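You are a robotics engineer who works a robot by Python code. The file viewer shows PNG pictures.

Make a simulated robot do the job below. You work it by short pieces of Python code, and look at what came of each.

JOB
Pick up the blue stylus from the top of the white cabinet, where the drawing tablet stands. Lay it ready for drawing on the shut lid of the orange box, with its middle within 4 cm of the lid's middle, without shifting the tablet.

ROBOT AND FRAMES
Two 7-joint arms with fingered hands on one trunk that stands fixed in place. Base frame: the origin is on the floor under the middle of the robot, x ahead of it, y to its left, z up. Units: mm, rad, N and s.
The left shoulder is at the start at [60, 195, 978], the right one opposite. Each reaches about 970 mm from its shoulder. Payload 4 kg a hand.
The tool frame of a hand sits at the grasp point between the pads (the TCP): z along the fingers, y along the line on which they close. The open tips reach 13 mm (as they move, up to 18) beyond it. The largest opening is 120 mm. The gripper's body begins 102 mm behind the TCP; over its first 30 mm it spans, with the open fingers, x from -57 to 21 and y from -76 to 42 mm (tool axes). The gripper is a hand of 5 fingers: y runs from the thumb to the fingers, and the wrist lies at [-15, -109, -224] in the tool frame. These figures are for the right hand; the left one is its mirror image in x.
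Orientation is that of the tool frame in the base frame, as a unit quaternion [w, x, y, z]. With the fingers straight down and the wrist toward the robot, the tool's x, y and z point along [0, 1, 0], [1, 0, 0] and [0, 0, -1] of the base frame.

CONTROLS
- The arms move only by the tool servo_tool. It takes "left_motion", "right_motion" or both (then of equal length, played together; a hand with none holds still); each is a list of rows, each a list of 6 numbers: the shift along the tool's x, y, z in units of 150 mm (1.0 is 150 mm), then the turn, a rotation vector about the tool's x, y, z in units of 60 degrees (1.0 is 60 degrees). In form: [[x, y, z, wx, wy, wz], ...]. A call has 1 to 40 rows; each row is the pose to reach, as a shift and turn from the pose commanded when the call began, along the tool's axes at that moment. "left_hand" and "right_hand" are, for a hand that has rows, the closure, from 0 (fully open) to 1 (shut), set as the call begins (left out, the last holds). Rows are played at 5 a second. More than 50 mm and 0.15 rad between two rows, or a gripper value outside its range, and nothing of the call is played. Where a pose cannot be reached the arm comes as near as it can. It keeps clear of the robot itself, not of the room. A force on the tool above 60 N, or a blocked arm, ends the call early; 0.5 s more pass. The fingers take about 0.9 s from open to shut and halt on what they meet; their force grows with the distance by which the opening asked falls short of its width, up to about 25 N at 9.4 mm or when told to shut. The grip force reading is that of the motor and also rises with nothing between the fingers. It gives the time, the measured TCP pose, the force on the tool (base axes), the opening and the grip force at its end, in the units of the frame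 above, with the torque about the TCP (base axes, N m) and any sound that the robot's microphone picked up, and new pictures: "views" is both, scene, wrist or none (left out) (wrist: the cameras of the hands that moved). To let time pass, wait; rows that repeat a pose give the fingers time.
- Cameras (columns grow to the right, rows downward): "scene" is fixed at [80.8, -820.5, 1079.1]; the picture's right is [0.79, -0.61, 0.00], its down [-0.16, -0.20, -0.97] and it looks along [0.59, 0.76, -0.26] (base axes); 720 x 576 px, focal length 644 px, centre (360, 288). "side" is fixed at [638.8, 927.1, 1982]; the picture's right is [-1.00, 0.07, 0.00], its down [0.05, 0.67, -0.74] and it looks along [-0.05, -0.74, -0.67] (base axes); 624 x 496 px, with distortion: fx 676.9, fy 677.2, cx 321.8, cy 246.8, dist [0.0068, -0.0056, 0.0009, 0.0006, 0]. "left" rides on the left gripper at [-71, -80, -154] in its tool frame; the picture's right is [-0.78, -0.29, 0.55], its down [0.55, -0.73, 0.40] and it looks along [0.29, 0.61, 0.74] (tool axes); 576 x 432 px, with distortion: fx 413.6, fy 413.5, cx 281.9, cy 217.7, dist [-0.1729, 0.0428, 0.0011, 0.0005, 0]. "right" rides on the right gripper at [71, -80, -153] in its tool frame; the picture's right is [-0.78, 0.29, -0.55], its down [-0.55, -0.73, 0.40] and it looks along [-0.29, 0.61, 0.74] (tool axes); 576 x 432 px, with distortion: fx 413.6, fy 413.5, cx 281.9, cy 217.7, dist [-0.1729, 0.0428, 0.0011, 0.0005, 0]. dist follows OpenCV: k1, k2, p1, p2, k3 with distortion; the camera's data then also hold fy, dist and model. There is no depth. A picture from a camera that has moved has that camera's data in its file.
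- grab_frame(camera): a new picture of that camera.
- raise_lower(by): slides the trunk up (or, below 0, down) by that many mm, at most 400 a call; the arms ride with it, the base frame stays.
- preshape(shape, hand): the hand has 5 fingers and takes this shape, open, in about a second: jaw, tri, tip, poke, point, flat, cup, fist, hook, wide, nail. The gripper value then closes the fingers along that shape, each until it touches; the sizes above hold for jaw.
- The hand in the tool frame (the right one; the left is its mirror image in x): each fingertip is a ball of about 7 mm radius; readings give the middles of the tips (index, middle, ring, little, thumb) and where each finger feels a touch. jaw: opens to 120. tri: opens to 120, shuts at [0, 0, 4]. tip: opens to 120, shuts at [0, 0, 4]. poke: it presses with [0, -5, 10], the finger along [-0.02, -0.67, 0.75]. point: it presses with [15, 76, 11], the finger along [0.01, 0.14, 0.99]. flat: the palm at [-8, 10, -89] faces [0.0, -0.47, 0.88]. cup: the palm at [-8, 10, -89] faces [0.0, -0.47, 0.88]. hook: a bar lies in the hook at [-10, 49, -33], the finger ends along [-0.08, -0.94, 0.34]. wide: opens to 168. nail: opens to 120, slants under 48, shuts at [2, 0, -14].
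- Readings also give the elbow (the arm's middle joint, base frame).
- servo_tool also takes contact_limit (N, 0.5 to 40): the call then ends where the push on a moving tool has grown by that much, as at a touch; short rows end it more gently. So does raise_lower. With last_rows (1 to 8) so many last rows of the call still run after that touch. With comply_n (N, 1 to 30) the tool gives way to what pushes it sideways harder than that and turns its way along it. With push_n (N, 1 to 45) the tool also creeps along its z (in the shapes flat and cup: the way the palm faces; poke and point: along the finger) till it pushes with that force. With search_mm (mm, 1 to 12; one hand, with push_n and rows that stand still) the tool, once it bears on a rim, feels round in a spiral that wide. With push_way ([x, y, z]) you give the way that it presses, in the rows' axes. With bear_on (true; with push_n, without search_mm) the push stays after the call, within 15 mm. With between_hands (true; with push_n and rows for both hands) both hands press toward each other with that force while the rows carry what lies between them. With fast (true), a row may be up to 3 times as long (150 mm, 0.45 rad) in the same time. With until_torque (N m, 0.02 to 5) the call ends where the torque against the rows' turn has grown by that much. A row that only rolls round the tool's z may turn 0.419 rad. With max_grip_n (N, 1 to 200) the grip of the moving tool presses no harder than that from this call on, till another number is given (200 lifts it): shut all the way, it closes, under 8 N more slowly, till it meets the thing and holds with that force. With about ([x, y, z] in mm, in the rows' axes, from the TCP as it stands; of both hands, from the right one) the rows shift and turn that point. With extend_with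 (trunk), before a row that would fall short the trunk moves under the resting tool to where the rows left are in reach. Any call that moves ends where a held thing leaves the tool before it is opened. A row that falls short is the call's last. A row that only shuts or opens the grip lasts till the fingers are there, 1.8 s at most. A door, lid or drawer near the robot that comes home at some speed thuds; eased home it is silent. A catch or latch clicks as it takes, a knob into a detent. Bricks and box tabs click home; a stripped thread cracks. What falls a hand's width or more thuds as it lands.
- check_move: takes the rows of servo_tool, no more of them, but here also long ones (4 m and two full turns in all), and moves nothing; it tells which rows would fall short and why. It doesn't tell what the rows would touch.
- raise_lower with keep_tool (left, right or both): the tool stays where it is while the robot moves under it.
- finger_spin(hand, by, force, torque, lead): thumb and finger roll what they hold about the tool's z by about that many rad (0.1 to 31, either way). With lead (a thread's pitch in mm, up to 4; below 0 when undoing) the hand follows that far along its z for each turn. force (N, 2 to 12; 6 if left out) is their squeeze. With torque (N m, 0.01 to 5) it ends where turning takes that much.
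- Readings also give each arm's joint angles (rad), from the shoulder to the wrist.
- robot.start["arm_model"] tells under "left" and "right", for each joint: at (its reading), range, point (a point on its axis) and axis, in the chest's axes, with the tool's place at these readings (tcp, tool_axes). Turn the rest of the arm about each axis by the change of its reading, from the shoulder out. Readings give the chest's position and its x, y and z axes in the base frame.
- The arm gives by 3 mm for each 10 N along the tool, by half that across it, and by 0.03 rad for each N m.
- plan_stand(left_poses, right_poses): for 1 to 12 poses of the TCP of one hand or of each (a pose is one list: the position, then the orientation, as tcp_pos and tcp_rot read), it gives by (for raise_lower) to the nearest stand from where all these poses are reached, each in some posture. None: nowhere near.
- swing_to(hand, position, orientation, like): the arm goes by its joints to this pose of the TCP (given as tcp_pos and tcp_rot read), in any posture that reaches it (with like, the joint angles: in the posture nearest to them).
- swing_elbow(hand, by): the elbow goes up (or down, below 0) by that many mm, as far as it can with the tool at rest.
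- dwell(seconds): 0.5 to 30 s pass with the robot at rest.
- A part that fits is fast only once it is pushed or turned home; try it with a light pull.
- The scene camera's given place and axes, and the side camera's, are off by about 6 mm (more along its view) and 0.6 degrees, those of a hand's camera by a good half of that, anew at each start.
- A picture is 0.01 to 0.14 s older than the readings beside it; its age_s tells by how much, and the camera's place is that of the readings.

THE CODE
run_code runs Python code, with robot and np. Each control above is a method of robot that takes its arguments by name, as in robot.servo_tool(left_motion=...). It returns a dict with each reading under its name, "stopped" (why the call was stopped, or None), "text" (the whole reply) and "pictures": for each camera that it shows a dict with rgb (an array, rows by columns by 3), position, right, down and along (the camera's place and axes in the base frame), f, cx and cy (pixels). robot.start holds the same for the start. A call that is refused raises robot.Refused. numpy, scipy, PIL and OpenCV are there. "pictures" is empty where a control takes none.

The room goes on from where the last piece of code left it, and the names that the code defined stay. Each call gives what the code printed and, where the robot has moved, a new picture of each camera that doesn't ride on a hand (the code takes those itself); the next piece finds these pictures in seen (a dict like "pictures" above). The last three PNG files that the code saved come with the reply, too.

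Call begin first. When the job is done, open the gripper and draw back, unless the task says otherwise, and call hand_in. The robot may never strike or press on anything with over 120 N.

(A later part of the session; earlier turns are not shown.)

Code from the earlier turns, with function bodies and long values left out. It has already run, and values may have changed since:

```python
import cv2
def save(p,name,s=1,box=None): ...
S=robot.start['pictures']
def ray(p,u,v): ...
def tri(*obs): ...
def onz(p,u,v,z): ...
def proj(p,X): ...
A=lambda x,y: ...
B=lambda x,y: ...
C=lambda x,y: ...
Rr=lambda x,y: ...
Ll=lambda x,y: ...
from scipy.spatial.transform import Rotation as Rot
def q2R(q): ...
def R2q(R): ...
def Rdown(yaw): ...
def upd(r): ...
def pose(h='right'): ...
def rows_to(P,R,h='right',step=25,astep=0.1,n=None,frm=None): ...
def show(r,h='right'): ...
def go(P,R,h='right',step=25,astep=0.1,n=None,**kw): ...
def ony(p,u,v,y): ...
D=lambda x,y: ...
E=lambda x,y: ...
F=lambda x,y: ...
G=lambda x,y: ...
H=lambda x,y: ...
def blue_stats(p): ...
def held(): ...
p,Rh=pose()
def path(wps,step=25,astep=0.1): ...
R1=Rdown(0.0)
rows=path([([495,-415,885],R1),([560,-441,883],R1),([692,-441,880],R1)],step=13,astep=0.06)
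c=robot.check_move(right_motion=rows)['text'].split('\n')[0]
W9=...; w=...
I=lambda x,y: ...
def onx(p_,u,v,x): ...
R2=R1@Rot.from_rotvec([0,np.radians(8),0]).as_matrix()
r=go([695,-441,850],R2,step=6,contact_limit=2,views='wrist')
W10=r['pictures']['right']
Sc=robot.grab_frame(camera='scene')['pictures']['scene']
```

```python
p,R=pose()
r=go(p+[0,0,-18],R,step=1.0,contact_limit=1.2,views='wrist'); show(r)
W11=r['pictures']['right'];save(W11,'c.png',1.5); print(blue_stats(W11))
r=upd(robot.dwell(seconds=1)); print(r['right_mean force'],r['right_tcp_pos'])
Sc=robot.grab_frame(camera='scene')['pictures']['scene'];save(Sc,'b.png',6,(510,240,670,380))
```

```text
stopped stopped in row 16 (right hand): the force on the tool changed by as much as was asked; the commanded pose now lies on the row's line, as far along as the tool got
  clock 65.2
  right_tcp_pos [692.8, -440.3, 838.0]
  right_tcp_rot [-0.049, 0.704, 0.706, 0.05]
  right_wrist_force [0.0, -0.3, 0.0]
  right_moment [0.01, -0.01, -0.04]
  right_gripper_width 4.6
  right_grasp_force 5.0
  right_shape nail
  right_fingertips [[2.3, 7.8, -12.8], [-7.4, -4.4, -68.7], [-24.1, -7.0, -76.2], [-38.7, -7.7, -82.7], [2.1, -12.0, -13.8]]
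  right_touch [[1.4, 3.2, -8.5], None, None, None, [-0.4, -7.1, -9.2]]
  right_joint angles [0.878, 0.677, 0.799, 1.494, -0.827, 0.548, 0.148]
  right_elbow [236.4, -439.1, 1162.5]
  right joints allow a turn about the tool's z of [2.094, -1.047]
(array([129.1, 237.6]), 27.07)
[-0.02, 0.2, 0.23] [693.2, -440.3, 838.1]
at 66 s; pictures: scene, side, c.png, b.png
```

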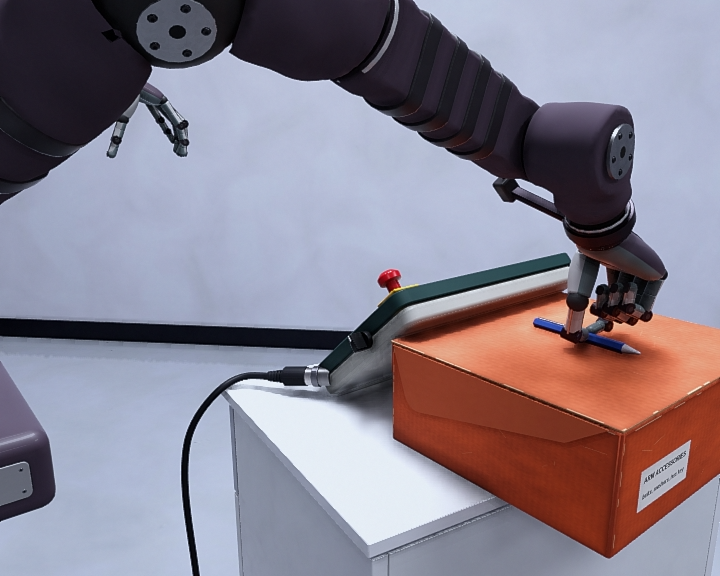

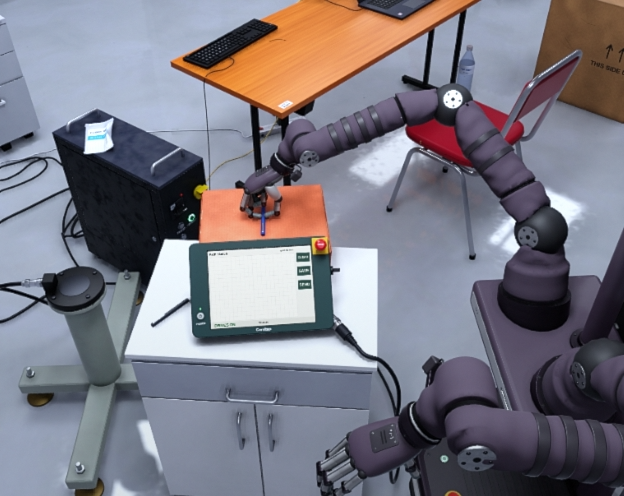

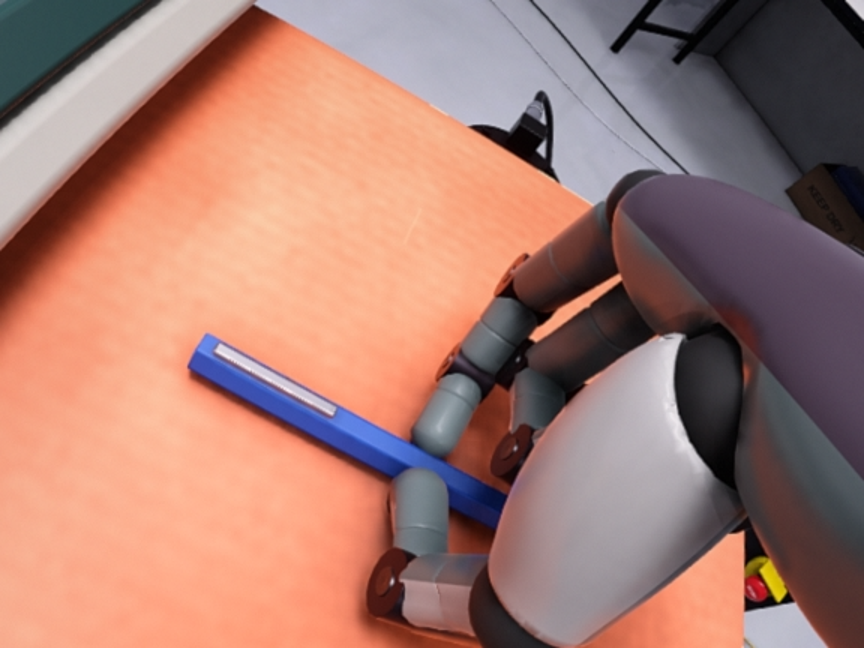

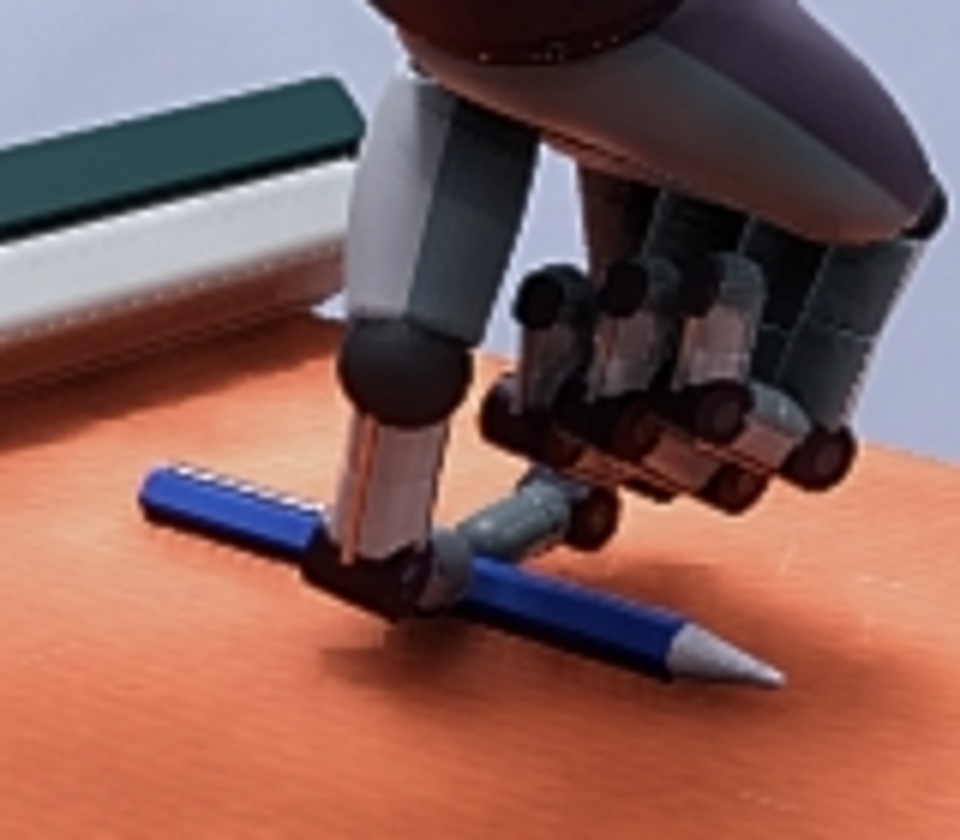

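```python
for c in (0.92,0.86,0.76):
    r=upd(robot.servo_tool(right_motion=[[0]*6]*4,right_hand=c)); print(r['stopped'],r['right_gripper_width'],r.get('right_touch'),r['right_mean force'])
w=robot.grab_frame(camera='right')['pictures']['right'];save(w,'c.png',1.5)
Sc=robot.grab_frame(camera='scene')['pictures']['scene'];save(Sc,'b.png',6,(510,240,670,380))
```

```text
None 10.3 None [0.06, -0.16, 0.1]
None 16.1 None [0.04, 0.04, -0.09]
None 28.5 None [-0.09, -0.06, -0.21]
at 70 s; pictures: scene, side, c.png, b.png
```

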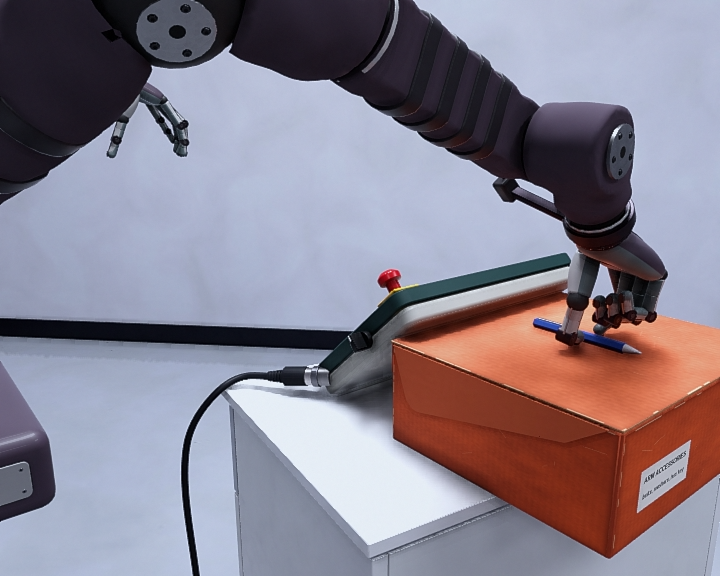

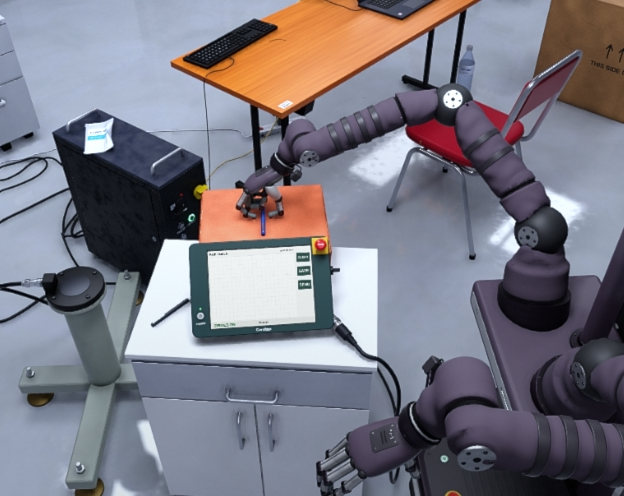

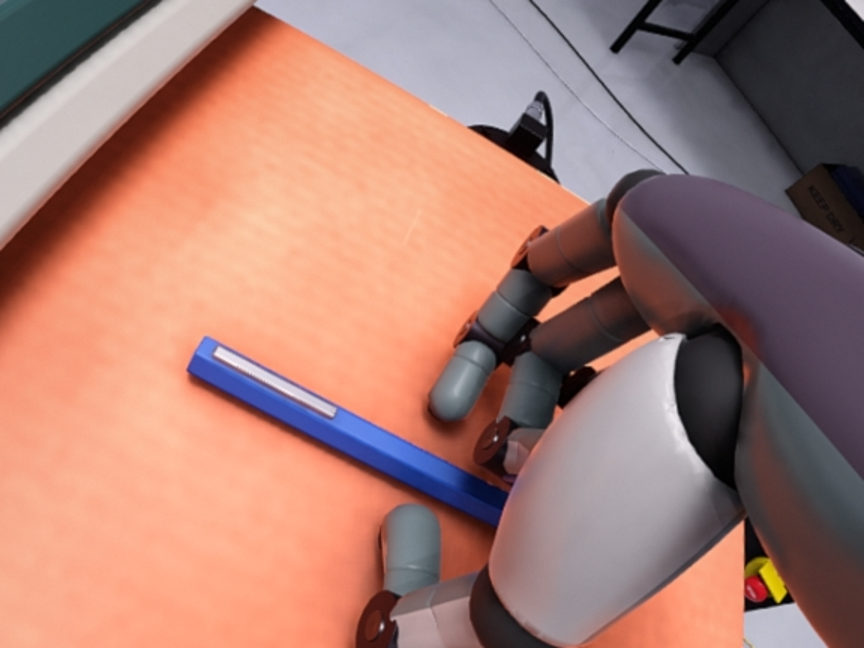

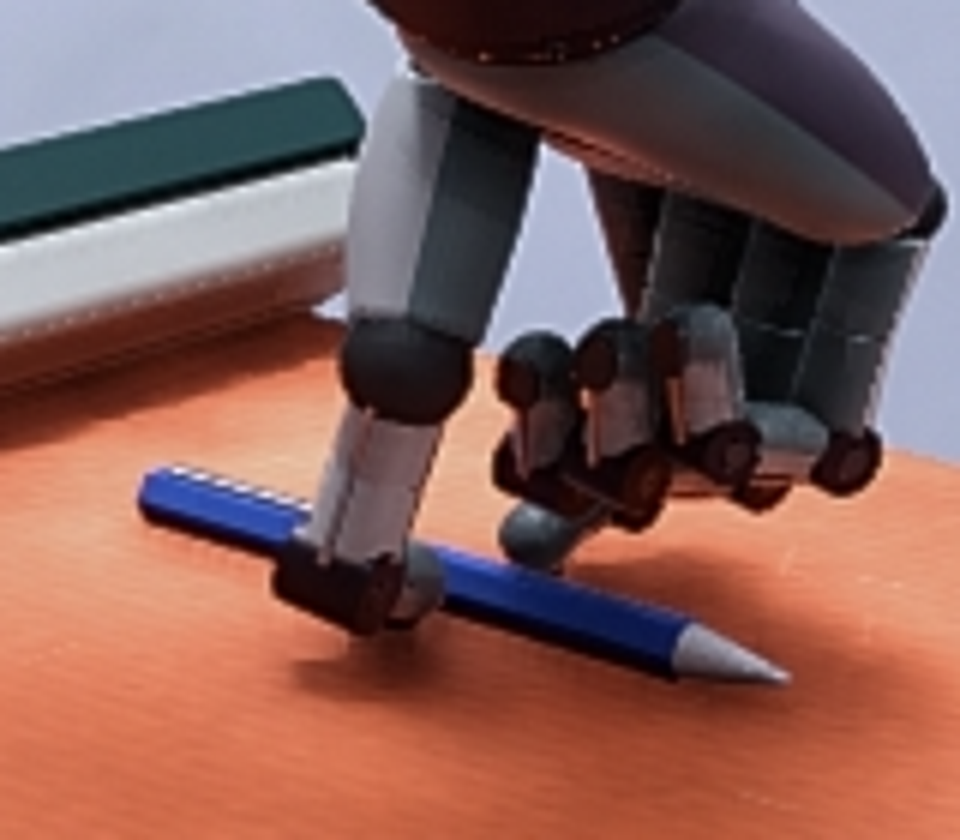

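```python
p,R=pose()
r=go(p+[0,0,40],R,step=8); print(r['stopped'])
rows=path([(p+[0,0,150],R1),([480,-514,1060],R1)],step=25)
c=robot.check_move(right_motion=rows)['text'].split('\n')[0]; print(len(rows),c)
if c.startswith('every'):
    r=upd(robot.servo_tool(right_motion=rows)); print(r['stopped'])
    r=upd(robot.servo_tool(right_motion=[[0]*6]*6,right_hand=0.0)); show(r)
    r=upd(robot.dwell(seconds=3))
WF=robot.grab_frame(camera='right')['pictures']['right'];save(WF,'c.png',2)
ScF=robot.grab_frame(camera='scene')['pictures']['scene'];save(ScF,'a.png',2.5,(360,230,720,576))
SdF=robot.grab_frame(camera='side')['pictures']['side'];save(SdF,'b.png',3.5,(120,170,400,400))
```

```text
None
15 every row is in reach
None
stopped None
  clock 77.2
  right_tcp_pos [479.4, -512.0, 1060.1]
  right_tcp_rot [0.0, 0.707, 0.707, -0.001]
  right_wrist_force [0.5, 1.0, 1.1]
  right_mean force [0.02, 0.15, -0.05]
  right_moment [-0.01, -0.02, 0.0]
  right_gripper_width 119.6
  right_grasp_force 0.1
  right_shape nail
  right_fingertips [[0.2, 67.1, 5.7], [-9.1, -7.9, -55.4], [-23.4, -10.2, -65.1], [-36.9, -10.3, -73.9], [-0.8, -66.7, 1.5]]
  right_joint angles [1.328, -0.08, 0.846, 1.583, 0.105, 0.892, -0.614]
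  right_elbow [87.3, -304.1, 1312.5]
  right joints allow a turn about the tool's z of [1.745, -1.571]
at 80 s; pictures: scene, side, c.png, a.png, b.png
```

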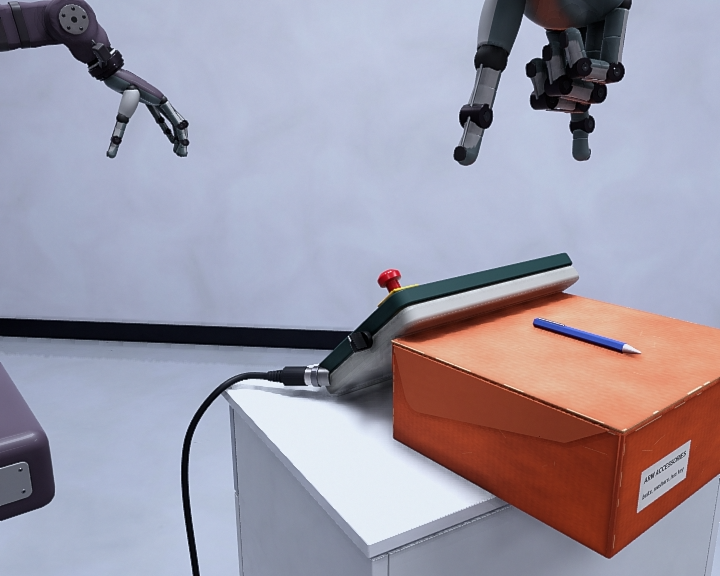

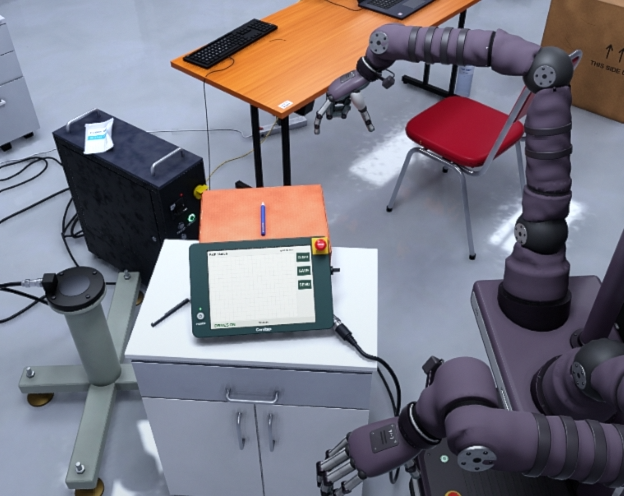

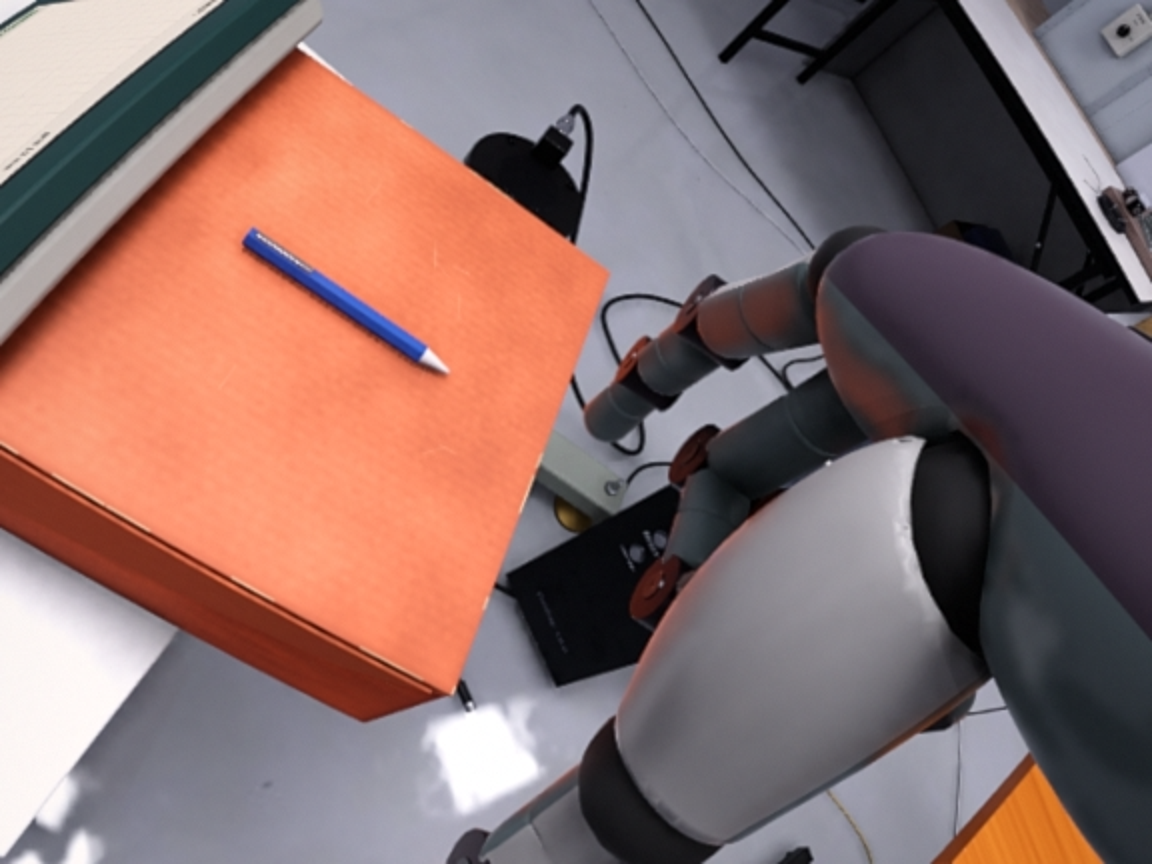

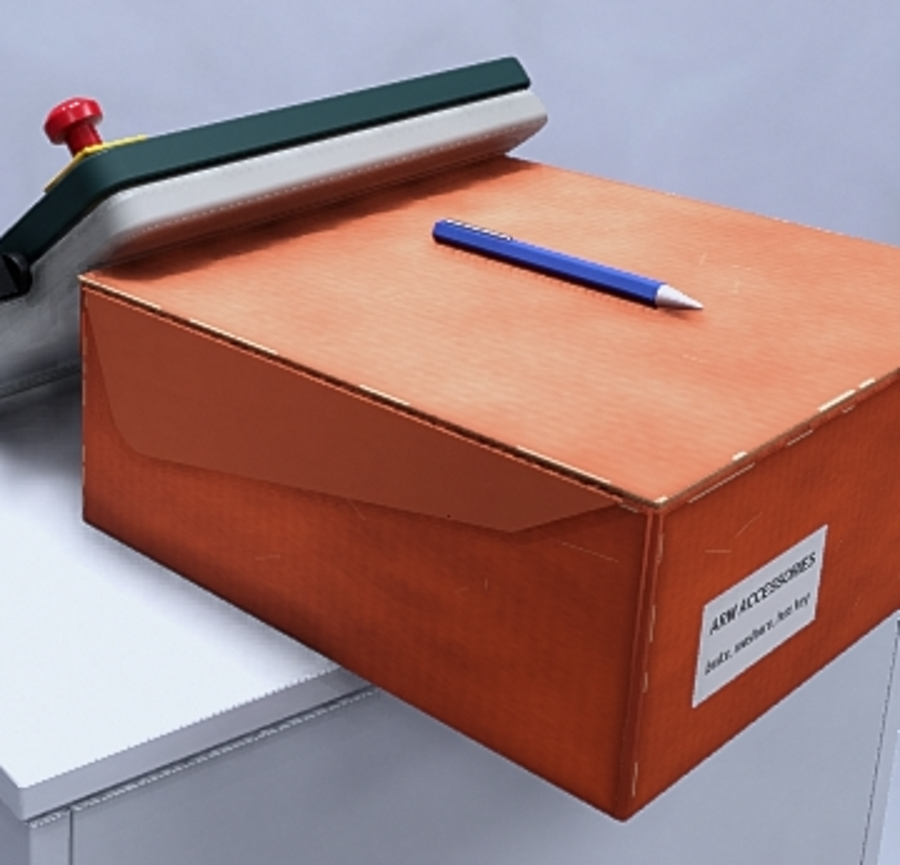

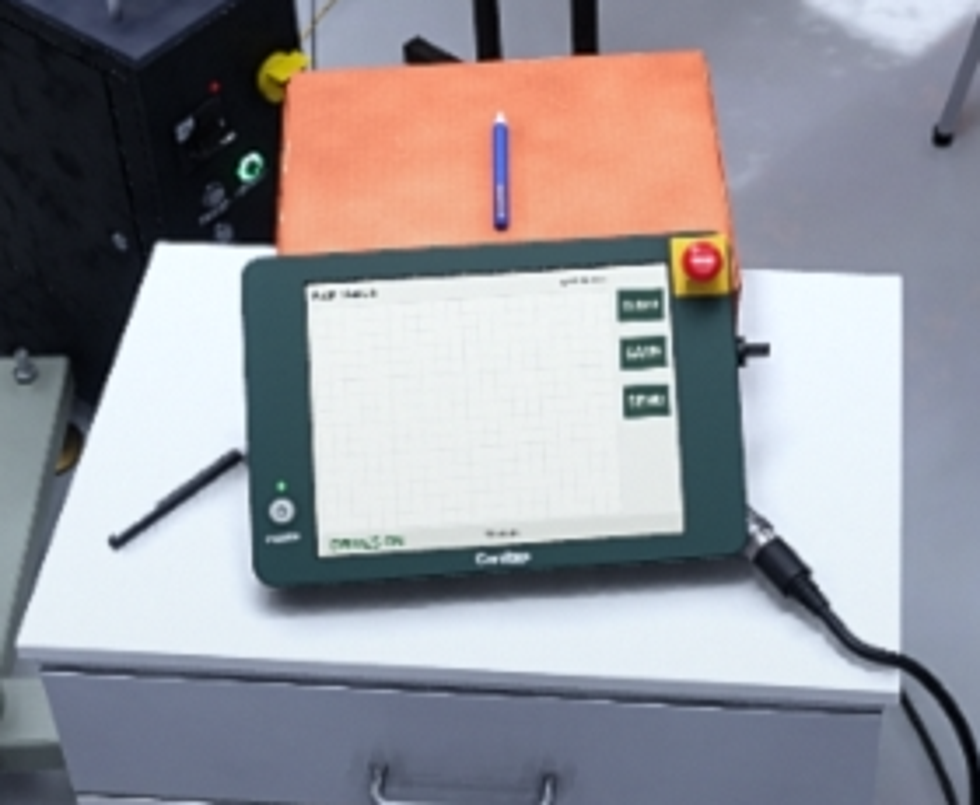

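```python
J=lambda x,y:(WF,(x+.5)/2-.5,(y+.5)/2-.5)
Cf=lambda x,y:(ScF,360+x/2.5,230+y/2.5); Bf=lambda x,y:(SdF,120+x/3.5,170+y/3.5)
b,e1=tri(J(248,238),Cf(435,230),Bf(502,224)); t,e2=tri(J(449,373),Cf(703,307),Bf(500,110))
mid=(b+t)/2; lid=(np.array([528,-305.])+np.array([860.5,-575.]))/2
print(b,t,e1,e2,'mid',mid,'lid',lid,'dist',np.linalg.norm(mid[:2]-lid))
def shift(a,b_,box):
    g=lambda p:cv2.cvtColor(np.array(p['rgb']).astype(np.uint8),cv2.COLOR_RGB2GRAY)[box[1]:box[3],box[0]:box[2]].astype(np.float32)
    A_,B_=g(a),g(b_); return np.round(cv2.phaseCorrelate(A_,B_,cv2.createHanningWindow(A_.shape[::-1],cv2.CV_32F))[0],2)
print('tablet scene',shift(S['scene'],ScF,(300,255,460,400)),shift(S['scene'],ScF,(520,235,600,300)),'box',shift(S['scene'],ScF,(580,400,710,570)),'tablet side',shift(S['side'],SdF,(180,236,244,345)))
```

```text
[ 693.9 -374.4  845.6] [ 695.6 -507.4  846. ] [1.7, 3.1, 4.7] [1.1, 2.9, 4.0] mid [ 694.75 -440.9   845.8 ] lid [ 694.25 -440.  ] dist 1.02956301409868
tablet scene [0.04 0.04] [0.03 0.05] box [0.68 0.01] tablet side [-0.   -0.03]
at 80 s; pictures: none, as the robot has not moved
```

```python
print('self',shift(S['scene'],S['scene'],(580,400,710,570)))
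print('box',shift(S['scene'],ScF,(584,410,712,570)),shift(S['scene'],ScF,(380,330,444,458)),shift(S['side'],SdF,(190,176,238,224)))
```

```text
self [0.5 0. ]
box [0.17 0.04] [ 0.01 -0.  ] [0.01 0.  ]
at 80 s; pictures: none, as the robot has not moved
```

Request:
hand_in()

```text
Handed in.
```

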